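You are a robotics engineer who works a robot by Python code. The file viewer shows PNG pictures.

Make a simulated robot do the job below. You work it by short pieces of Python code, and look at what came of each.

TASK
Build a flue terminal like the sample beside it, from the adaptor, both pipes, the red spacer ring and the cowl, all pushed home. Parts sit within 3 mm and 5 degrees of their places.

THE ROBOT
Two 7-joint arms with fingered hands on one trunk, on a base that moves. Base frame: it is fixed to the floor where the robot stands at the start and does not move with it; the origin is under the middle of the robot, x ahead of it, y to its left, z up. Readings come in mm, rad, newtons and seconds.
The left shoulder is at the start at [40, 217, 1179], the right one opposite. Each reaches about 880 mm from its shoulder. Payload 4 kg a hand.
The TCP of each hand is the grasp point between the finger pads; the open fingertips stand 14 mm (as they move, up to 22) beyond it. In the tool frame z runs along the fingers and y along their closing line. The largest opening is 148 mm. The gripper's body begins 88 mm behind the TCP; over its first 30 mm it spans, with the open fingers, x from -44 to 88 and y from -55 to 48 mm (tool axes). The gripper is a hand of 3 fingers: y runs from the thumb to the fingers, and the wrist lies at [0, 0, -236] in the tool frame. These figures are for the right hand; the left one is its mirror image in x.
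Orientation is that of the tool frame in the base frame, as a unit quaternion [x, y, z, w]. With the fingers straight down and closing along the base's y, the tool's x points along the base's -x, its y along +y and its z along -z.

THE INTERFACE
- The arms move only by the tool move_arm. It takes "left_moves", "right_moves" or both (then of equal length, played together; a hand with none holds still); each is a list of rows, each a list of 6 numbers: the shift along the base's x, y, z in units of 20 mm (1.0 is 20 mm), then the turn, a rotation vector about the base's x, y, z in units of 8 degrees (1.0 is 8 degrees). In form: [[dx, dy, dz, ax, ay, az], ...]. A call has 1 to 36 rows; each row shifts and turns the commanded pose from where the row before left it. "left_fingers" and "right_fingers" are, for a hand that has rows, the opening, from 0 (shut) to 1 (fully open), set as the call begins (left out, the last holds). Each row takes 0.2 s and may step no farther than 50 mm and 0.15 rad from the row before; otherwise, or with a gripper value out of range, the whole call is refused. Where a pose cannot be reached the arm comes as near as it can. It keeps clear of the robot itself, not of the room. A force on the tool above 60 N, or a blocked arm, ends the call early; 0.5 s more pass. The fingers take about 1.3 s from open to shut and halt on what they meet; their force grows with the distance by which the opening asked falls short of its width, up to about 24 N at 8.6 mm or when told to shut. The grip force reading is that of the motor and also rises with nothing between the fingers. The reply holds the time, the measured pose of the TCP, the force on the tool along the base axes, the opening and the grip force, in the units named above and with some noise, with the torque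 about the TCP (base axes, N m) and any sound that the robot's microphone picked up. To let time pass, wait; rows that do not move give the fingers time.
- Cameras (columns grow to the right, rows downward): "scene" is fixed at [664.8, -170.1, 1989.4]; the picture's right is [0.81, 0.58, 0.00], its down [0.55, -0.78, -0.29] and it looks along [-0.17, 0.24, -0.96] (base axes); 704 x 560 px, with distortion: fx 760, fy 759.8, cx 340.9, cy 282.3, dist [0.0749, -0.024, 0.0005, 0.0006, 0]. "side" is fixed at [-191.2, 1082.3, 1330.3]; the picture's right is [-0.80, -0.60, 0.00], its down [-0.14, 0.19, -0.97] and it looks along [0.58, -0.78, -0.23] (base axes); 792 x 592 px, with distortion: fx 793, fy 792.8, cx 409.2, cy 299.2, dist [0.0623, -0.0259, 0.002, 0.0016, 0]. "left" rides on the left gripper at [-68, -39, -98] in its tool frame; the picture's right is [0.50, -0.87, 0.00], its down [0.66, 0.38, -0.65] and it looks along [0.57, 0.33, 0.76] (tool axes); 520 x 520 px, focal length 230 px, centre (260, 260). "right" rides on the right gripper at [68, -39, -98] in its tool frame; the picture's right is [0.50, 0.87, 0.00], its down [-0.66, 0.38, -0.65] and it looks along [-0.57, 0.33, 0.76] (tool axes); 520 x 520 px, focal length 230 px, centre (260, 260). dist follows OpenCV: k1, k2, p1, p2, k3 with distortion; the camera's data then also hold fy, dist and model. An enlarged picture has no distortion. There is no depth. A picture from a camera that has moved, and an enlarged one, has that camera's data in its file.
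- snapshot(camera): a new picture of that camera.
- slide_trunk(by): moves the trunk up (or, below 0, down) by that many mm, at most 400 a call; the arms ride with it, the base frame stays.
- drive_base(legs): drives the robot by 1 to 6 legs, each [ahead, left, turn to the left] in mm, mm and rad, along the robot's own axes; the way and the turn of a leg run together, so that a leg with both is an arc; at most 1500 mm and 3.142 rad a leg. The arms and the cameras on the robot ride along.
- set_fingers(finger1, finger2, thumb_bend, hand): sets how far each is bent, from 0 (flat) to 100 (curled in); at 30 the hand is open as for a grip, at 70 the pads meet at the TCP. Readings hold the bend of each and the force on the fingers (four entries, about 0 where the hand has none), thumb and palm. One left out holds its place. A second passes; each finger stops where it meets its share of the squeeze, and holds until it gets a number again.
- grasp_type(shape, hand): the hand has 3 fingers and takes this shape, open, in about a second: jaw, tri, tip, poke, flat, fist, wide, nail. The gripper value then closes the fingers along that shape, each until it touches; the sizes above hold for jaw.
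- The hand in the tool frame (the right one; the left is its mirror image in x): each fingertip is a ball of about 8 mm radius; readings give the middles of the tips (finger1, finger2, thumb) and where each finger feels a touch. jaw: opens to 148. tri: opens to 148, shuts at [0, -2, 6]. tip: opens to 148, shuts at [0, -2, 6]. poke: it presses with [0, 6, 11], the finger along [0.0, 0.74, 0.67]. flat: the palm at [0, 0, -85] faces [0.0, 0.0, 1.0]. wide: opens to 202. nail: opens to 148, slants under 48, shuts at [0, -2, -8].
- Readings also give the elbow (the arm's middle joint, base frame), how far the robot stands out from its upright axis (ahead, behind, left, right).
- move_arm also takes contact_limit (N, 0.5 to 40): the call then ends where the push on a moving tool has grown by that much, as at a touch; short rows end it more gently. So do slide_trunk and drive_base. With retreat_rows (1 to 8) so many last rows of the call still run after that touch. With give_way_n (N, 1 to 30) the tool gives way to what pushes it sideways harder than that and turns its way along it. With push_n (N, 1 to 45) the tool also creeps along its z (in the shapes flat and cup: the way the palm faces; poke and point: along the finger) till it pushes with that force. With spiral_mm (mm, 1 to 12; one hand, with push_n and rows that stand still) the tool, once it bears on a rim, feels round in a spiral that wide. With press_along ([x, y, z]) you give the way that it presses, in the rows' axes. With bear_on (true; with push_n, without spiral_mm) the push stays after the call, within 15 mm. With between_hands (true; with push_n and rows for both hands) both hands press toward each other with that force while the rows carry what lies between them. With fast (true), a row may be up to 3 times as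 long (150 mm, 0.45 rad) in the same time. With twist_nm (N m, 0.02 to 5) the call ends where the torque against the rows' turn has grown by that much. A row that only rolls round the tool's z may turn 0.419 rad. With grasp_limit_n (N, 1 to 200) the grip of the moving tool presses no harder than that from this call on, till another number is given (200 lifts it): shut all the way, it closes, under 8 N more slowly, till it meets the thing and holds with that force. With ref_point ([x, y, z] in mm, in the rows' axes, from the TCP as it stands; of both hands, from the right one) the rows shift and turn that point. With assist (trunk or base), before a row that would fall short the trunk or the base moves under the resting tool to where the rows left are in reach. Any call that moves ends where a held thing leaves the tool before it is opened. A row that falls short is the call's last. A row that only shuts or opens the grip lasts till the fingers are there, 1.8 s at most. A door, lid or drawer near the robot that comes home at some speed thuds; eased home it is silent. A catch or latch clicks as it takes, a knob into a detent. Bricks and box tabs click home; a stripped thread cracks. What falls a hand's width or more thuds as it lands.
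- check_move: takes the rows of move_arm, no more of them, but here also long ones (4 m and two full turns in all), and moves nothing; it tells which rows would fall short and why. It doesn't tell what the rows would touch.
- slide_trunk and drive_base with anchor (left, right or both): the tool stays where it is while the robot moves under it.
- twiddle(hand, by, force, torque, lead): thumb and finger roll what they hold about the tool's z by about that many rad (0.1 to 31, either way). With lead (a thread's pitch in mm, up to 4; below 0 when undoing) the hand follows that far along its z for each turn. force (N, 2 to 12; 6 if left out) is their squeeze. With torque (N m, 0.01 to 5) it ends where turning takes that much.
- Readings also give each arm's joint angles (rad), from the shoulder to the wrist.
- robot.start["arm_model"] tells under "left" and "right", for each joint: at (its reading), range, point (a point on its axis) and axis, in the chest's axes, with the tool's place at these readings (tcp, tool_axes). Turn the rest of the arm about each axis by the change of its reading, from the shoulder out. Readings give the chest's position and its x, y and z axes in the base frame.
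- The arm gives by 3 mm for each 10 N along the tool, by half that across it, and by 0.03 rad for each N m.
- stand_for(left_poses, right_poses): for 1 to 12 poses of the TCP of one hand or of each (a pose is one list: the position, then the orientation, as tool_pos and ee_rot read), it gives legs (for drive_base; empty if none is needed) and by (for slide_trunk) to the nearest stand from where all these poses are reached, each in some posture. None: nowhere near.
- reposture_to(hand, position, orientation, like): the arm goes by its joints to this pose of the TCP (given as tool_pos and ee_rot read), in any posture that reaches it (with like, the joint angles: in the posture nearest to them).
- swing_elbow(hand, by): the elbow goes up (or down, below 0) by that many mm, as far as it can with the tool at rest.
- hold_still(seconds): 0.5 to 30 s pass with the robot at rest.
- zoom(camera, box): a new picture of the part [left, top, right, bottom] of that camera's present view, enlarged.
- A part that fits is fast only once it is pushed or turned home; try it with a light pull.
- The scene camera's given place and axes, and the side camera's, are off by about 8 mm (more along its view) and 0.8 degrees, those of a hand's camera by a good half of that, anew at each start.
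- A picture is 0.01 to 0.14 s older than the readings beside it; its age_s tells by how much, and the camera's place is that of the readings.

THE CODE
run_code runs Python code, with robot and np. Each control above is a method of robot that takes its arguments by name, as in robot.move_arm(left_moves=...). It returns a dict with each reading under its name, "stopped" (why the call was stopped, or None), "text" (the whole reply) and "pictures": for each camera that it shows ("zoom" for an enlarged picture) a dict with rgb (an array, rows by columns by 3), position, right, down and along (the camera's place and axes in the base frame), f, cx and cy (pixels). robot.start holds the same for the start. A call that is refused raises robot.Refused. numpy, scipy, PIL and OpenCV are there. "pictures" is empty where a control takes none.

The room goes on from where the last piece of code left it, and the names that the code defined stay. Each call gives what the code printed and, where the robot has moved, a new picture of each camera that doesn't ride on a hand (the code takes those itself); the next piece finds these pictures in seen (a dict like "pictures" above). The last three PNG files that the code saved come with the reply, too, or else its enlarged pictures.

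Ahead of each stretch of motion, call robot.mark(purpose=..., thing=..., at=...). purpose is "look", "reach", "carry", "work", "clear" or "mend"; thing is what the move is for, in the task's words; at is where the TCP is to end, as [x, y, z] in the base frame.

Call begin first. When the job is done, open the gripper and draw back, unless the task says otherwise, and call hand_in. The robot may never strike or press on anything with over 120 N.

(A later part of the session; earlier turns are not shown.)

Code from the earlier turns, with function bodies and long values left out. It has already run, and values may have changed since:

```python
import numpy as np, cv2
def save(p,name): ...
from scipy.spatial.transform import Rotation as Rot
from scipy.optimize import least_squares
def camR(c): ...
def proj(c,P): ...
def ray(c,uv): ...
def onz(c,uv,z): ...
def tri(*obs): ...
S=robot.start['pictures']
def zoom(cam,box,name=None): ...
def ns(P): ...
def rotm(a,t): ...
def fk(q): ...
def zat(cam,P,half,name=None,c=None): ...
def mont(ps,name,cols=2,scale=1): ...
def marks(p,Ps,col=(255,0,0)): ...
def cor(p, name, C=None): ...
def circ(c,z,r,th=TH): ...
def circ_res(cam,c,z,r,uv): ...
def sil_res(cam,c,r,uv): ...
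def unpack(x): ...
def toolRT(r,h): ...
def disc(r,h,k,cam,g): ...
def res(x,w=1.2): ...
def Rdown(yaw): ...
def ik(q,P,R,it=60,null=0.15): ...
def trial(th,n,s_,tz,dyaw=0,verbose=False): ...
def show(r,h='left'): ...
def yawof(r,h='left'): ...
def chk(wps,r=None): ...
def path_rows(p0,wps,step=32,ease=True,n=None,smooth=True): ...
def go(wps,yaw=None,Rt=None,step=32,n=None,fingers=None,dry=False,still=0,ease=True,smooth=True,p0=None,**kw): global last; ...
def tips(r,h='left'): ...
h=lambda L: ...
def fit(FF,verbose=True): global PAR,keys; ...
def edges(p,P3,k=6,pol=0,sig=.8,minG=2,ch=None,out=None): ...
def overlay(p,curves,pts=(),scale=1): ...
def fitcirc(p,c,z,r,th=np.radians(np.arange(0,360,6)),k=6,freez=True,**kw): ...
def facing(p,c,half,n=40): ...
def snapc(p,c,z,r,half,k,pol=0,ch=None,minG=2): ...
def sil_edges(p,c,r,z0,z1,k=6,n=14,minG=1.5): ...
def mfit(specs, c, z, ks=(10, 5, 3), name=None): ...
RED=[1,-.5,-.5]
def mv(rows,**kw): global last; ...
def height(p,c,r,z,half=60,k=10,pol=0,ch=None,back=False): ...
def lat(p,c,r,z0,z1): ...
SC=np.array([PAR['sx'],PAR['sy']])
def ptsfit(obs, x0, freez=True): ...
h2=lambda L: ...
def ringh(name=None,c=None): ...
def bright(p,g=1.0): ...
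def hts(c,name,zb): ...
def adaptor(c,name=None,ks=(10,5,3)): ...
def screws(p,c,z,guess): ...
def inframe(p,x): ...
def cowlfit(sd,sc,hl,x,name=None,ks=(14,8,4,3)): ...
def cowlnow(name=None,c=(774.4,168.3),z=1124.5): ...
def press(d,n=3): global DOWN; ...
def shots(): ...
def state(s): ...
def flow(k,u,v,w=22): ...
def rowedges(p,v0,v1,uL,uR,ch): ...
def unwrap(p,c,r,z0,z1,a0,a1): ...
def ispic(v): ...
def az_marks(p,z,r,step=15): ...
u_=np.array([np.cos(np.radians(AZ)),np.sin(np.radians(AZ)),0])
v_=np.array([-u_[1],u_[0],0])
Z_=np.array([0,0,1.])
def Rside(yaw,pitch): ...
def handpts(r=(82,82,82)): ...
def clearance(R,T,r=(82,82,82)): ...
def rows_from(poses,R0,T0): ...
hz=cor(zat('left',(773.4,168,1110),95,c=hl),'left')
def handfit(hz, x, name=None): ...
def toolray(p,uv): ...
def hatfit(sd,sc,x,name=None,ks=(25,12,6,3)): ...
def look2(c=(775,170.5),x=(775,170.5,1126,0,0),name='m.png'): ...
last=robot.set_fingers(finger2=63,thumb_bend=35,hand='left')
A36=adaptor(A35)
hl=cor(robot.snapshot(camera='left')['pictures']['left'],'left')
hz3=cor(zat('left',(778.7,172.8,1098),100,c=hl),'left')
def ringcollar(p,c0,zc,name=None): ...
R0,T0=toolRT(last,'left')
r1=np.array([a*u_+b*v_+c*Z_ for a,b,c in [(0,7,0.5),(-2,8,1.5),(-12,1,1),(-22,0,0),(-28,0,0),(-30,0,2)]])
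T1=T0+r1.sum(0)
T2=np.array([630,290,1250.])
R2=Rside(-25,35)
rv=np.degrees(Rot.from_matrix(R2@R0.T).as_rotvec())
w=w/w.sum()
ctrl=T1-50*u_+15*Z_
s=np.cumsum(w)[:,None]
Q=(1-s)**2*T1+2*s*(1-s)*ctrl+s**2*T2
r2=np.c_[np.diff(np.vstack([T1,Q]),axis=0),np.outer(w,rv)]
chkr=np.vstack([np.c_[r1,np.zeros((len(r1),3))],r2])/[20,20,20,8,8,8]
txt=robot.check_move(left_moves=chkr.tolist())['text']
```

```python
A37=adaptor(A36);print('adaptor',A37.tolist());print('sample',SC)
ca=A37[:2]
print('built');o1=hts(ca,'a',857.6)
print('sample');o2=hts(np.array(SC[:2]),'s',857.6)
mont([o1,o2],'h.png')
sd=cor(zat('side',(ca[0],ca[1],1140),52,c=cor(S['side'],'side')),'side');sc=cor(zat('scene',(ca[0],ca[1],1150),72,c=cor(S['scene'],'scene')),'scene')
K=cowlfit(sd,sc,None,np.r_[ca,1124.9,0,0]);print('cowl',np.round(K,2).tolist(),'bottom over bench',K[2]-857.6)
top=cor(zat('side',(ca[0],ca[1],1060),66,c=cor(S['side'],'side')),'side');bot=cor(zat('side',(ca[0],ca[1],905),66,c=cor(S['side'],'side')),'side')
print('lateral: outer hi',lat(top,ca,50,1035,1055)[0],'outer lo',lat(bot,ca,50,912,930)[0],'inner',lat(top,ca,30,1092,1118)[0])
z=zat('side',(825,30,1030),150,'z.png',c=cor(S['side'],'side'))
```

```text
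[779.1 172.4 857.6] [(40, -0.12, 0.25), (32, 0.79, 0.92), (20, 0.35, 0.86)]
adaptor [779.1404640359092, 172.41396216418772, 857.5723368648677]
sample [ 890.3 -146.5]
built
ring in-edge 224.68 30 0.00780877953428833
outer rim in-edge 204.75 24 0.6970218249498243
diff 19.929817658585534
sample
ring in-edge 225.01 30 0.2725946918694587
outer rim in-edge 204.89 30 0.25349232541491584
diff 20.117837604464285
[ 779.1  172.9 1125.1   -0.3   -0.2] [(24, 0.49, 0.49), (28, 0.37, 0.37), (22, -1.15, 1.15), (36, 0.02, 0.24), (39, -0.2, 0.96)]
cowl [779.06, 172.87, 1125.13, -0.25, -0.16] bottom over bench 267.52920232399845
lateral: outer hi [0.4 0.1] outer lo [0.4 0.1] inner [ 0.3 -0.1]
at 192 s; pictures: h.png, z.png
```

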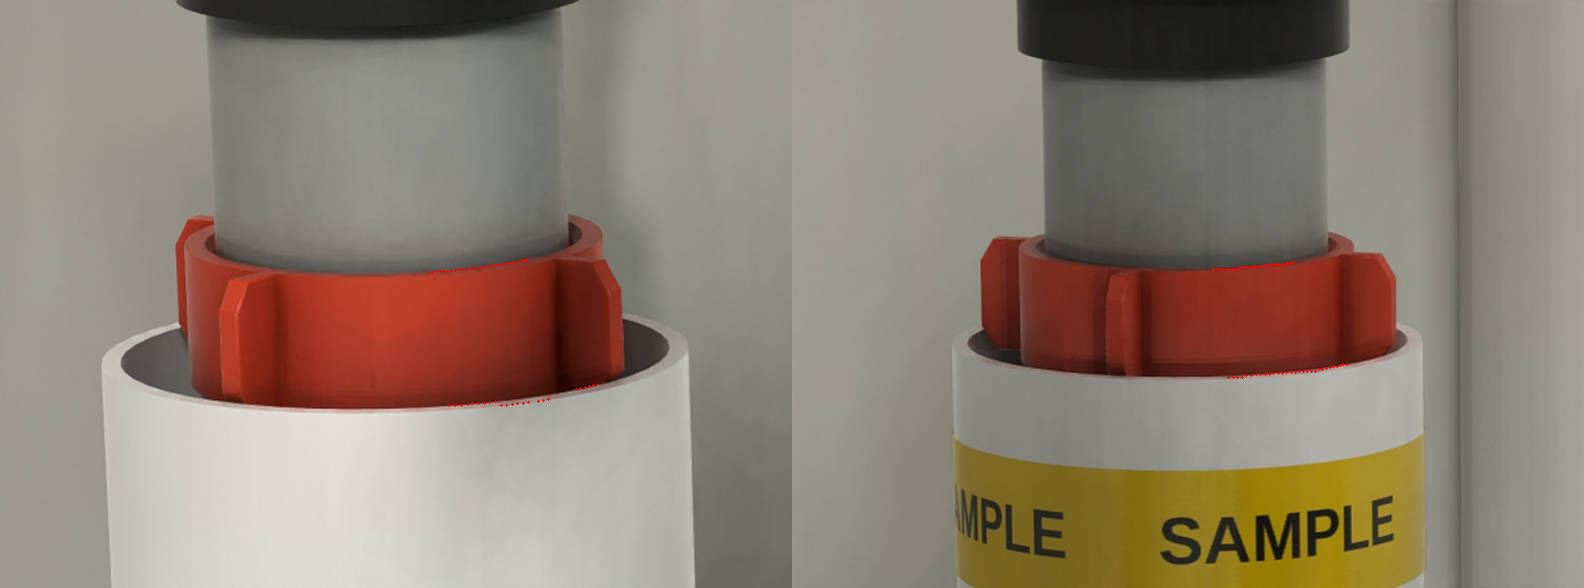

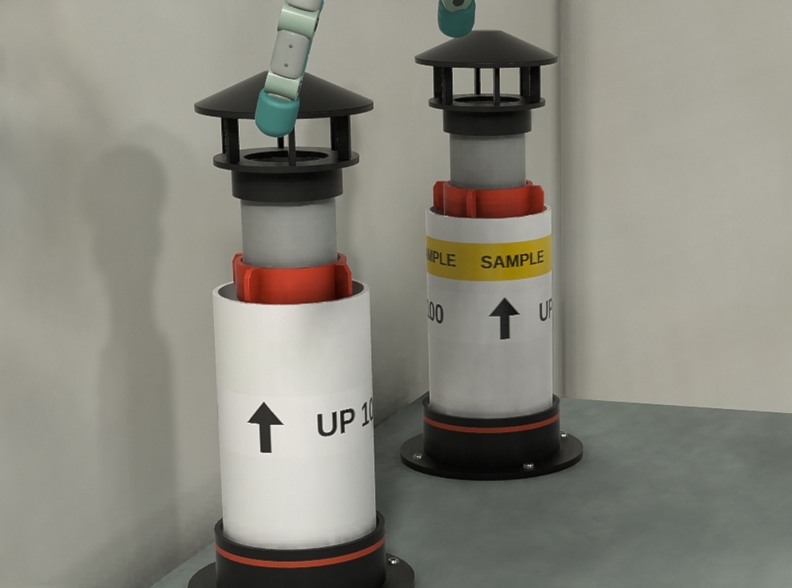

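```python
np.set_printoptions(precision=2)
print('adaptor lat',lat(bot,ca,55.6,880,893)[0],'outer lo',lat(bot,ca,50,912,930)[0],'outer hi',lat(top,ca,50,1035,1055)[0],'inner',lat(top,ca,30,1092,1118)[0])
sb=cor(zat('side',(SC[0],SC[1],905),56,c=cor(S['side'],'side')),'side')
print('sample lateral vs start fit',lat(sb,np.array(SC[:2]),55.6,880,893)[0])
s1=cor(zat('scene',(ca[0],ca[1],1000),105,c=cor(S['scene'],'scene')),'scene')
hl=robot.snapshot(camera='left')['pictures']['left']
mont([bot,s1,sb,hl],'m.png')
```

```text
adaptor lat [0.48 0.07] outer lo [0.35 0.11] outer hi [0.41 0.08] inner [ 0.34 -0.06]
sample lateral vs start fit [0.04 0.11]
at 192 s; pictures: m.png
```

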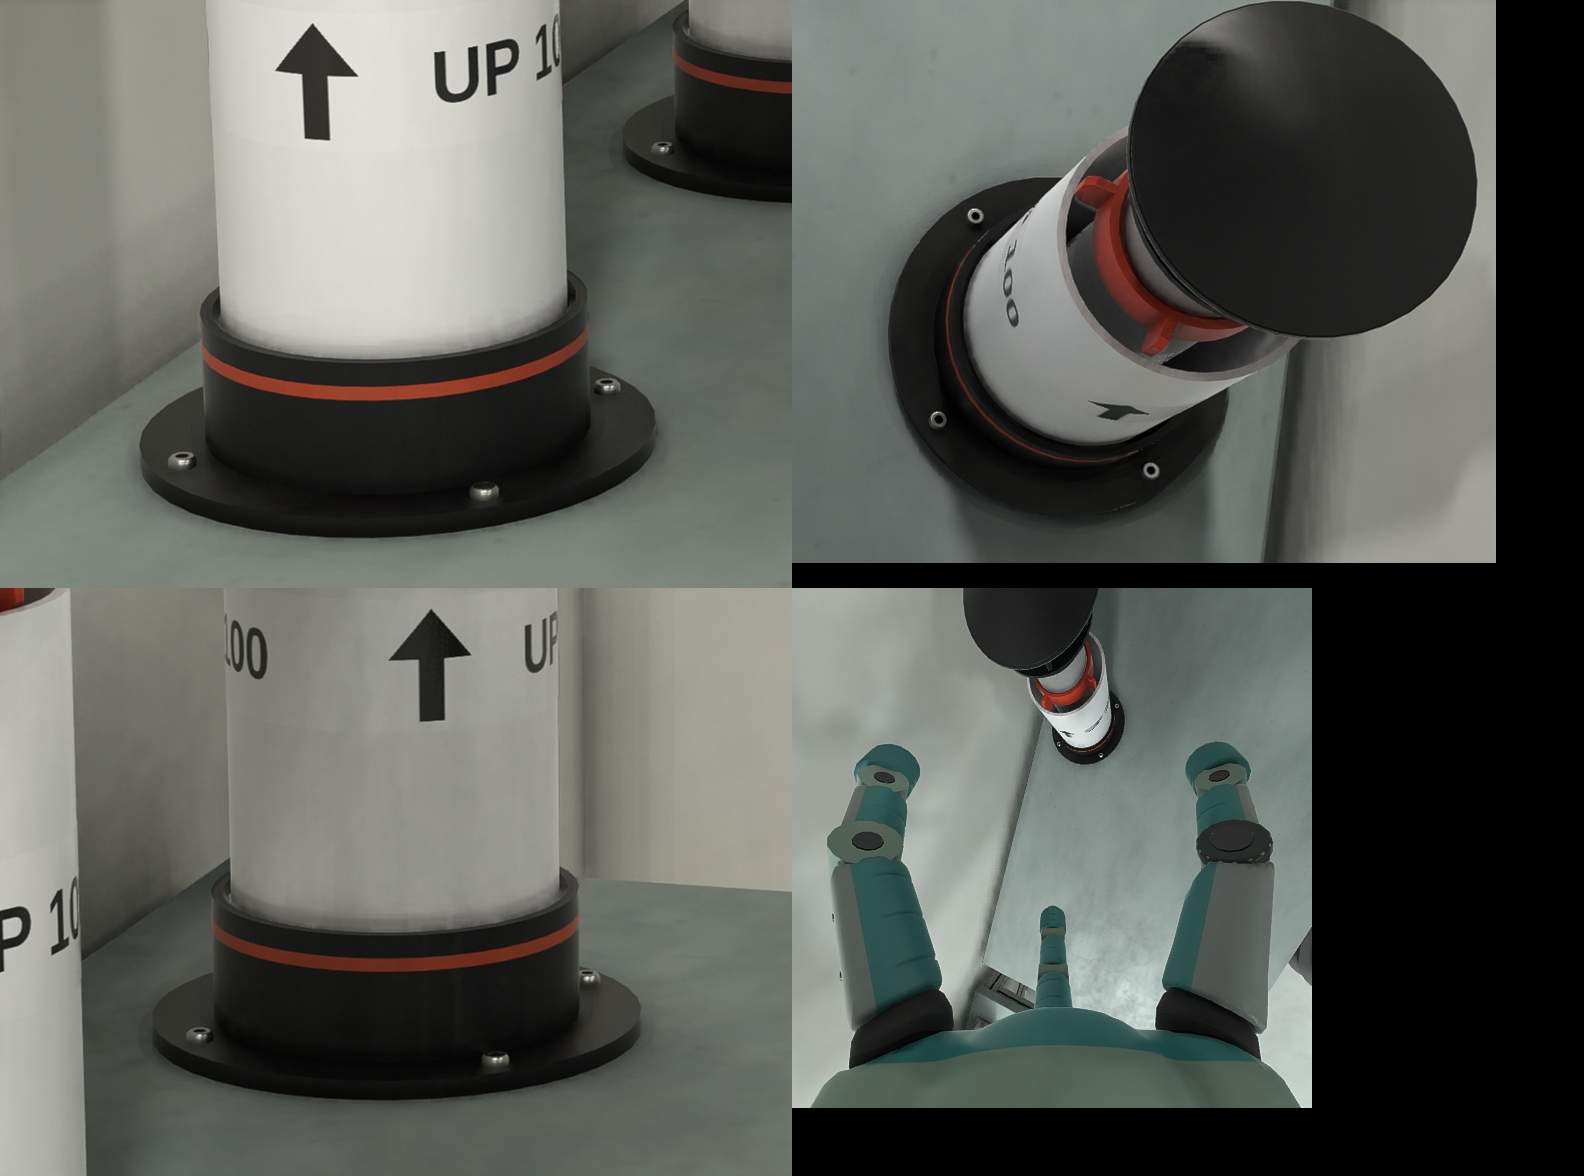

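Request:
hand_in()

```text
Handed in.
```

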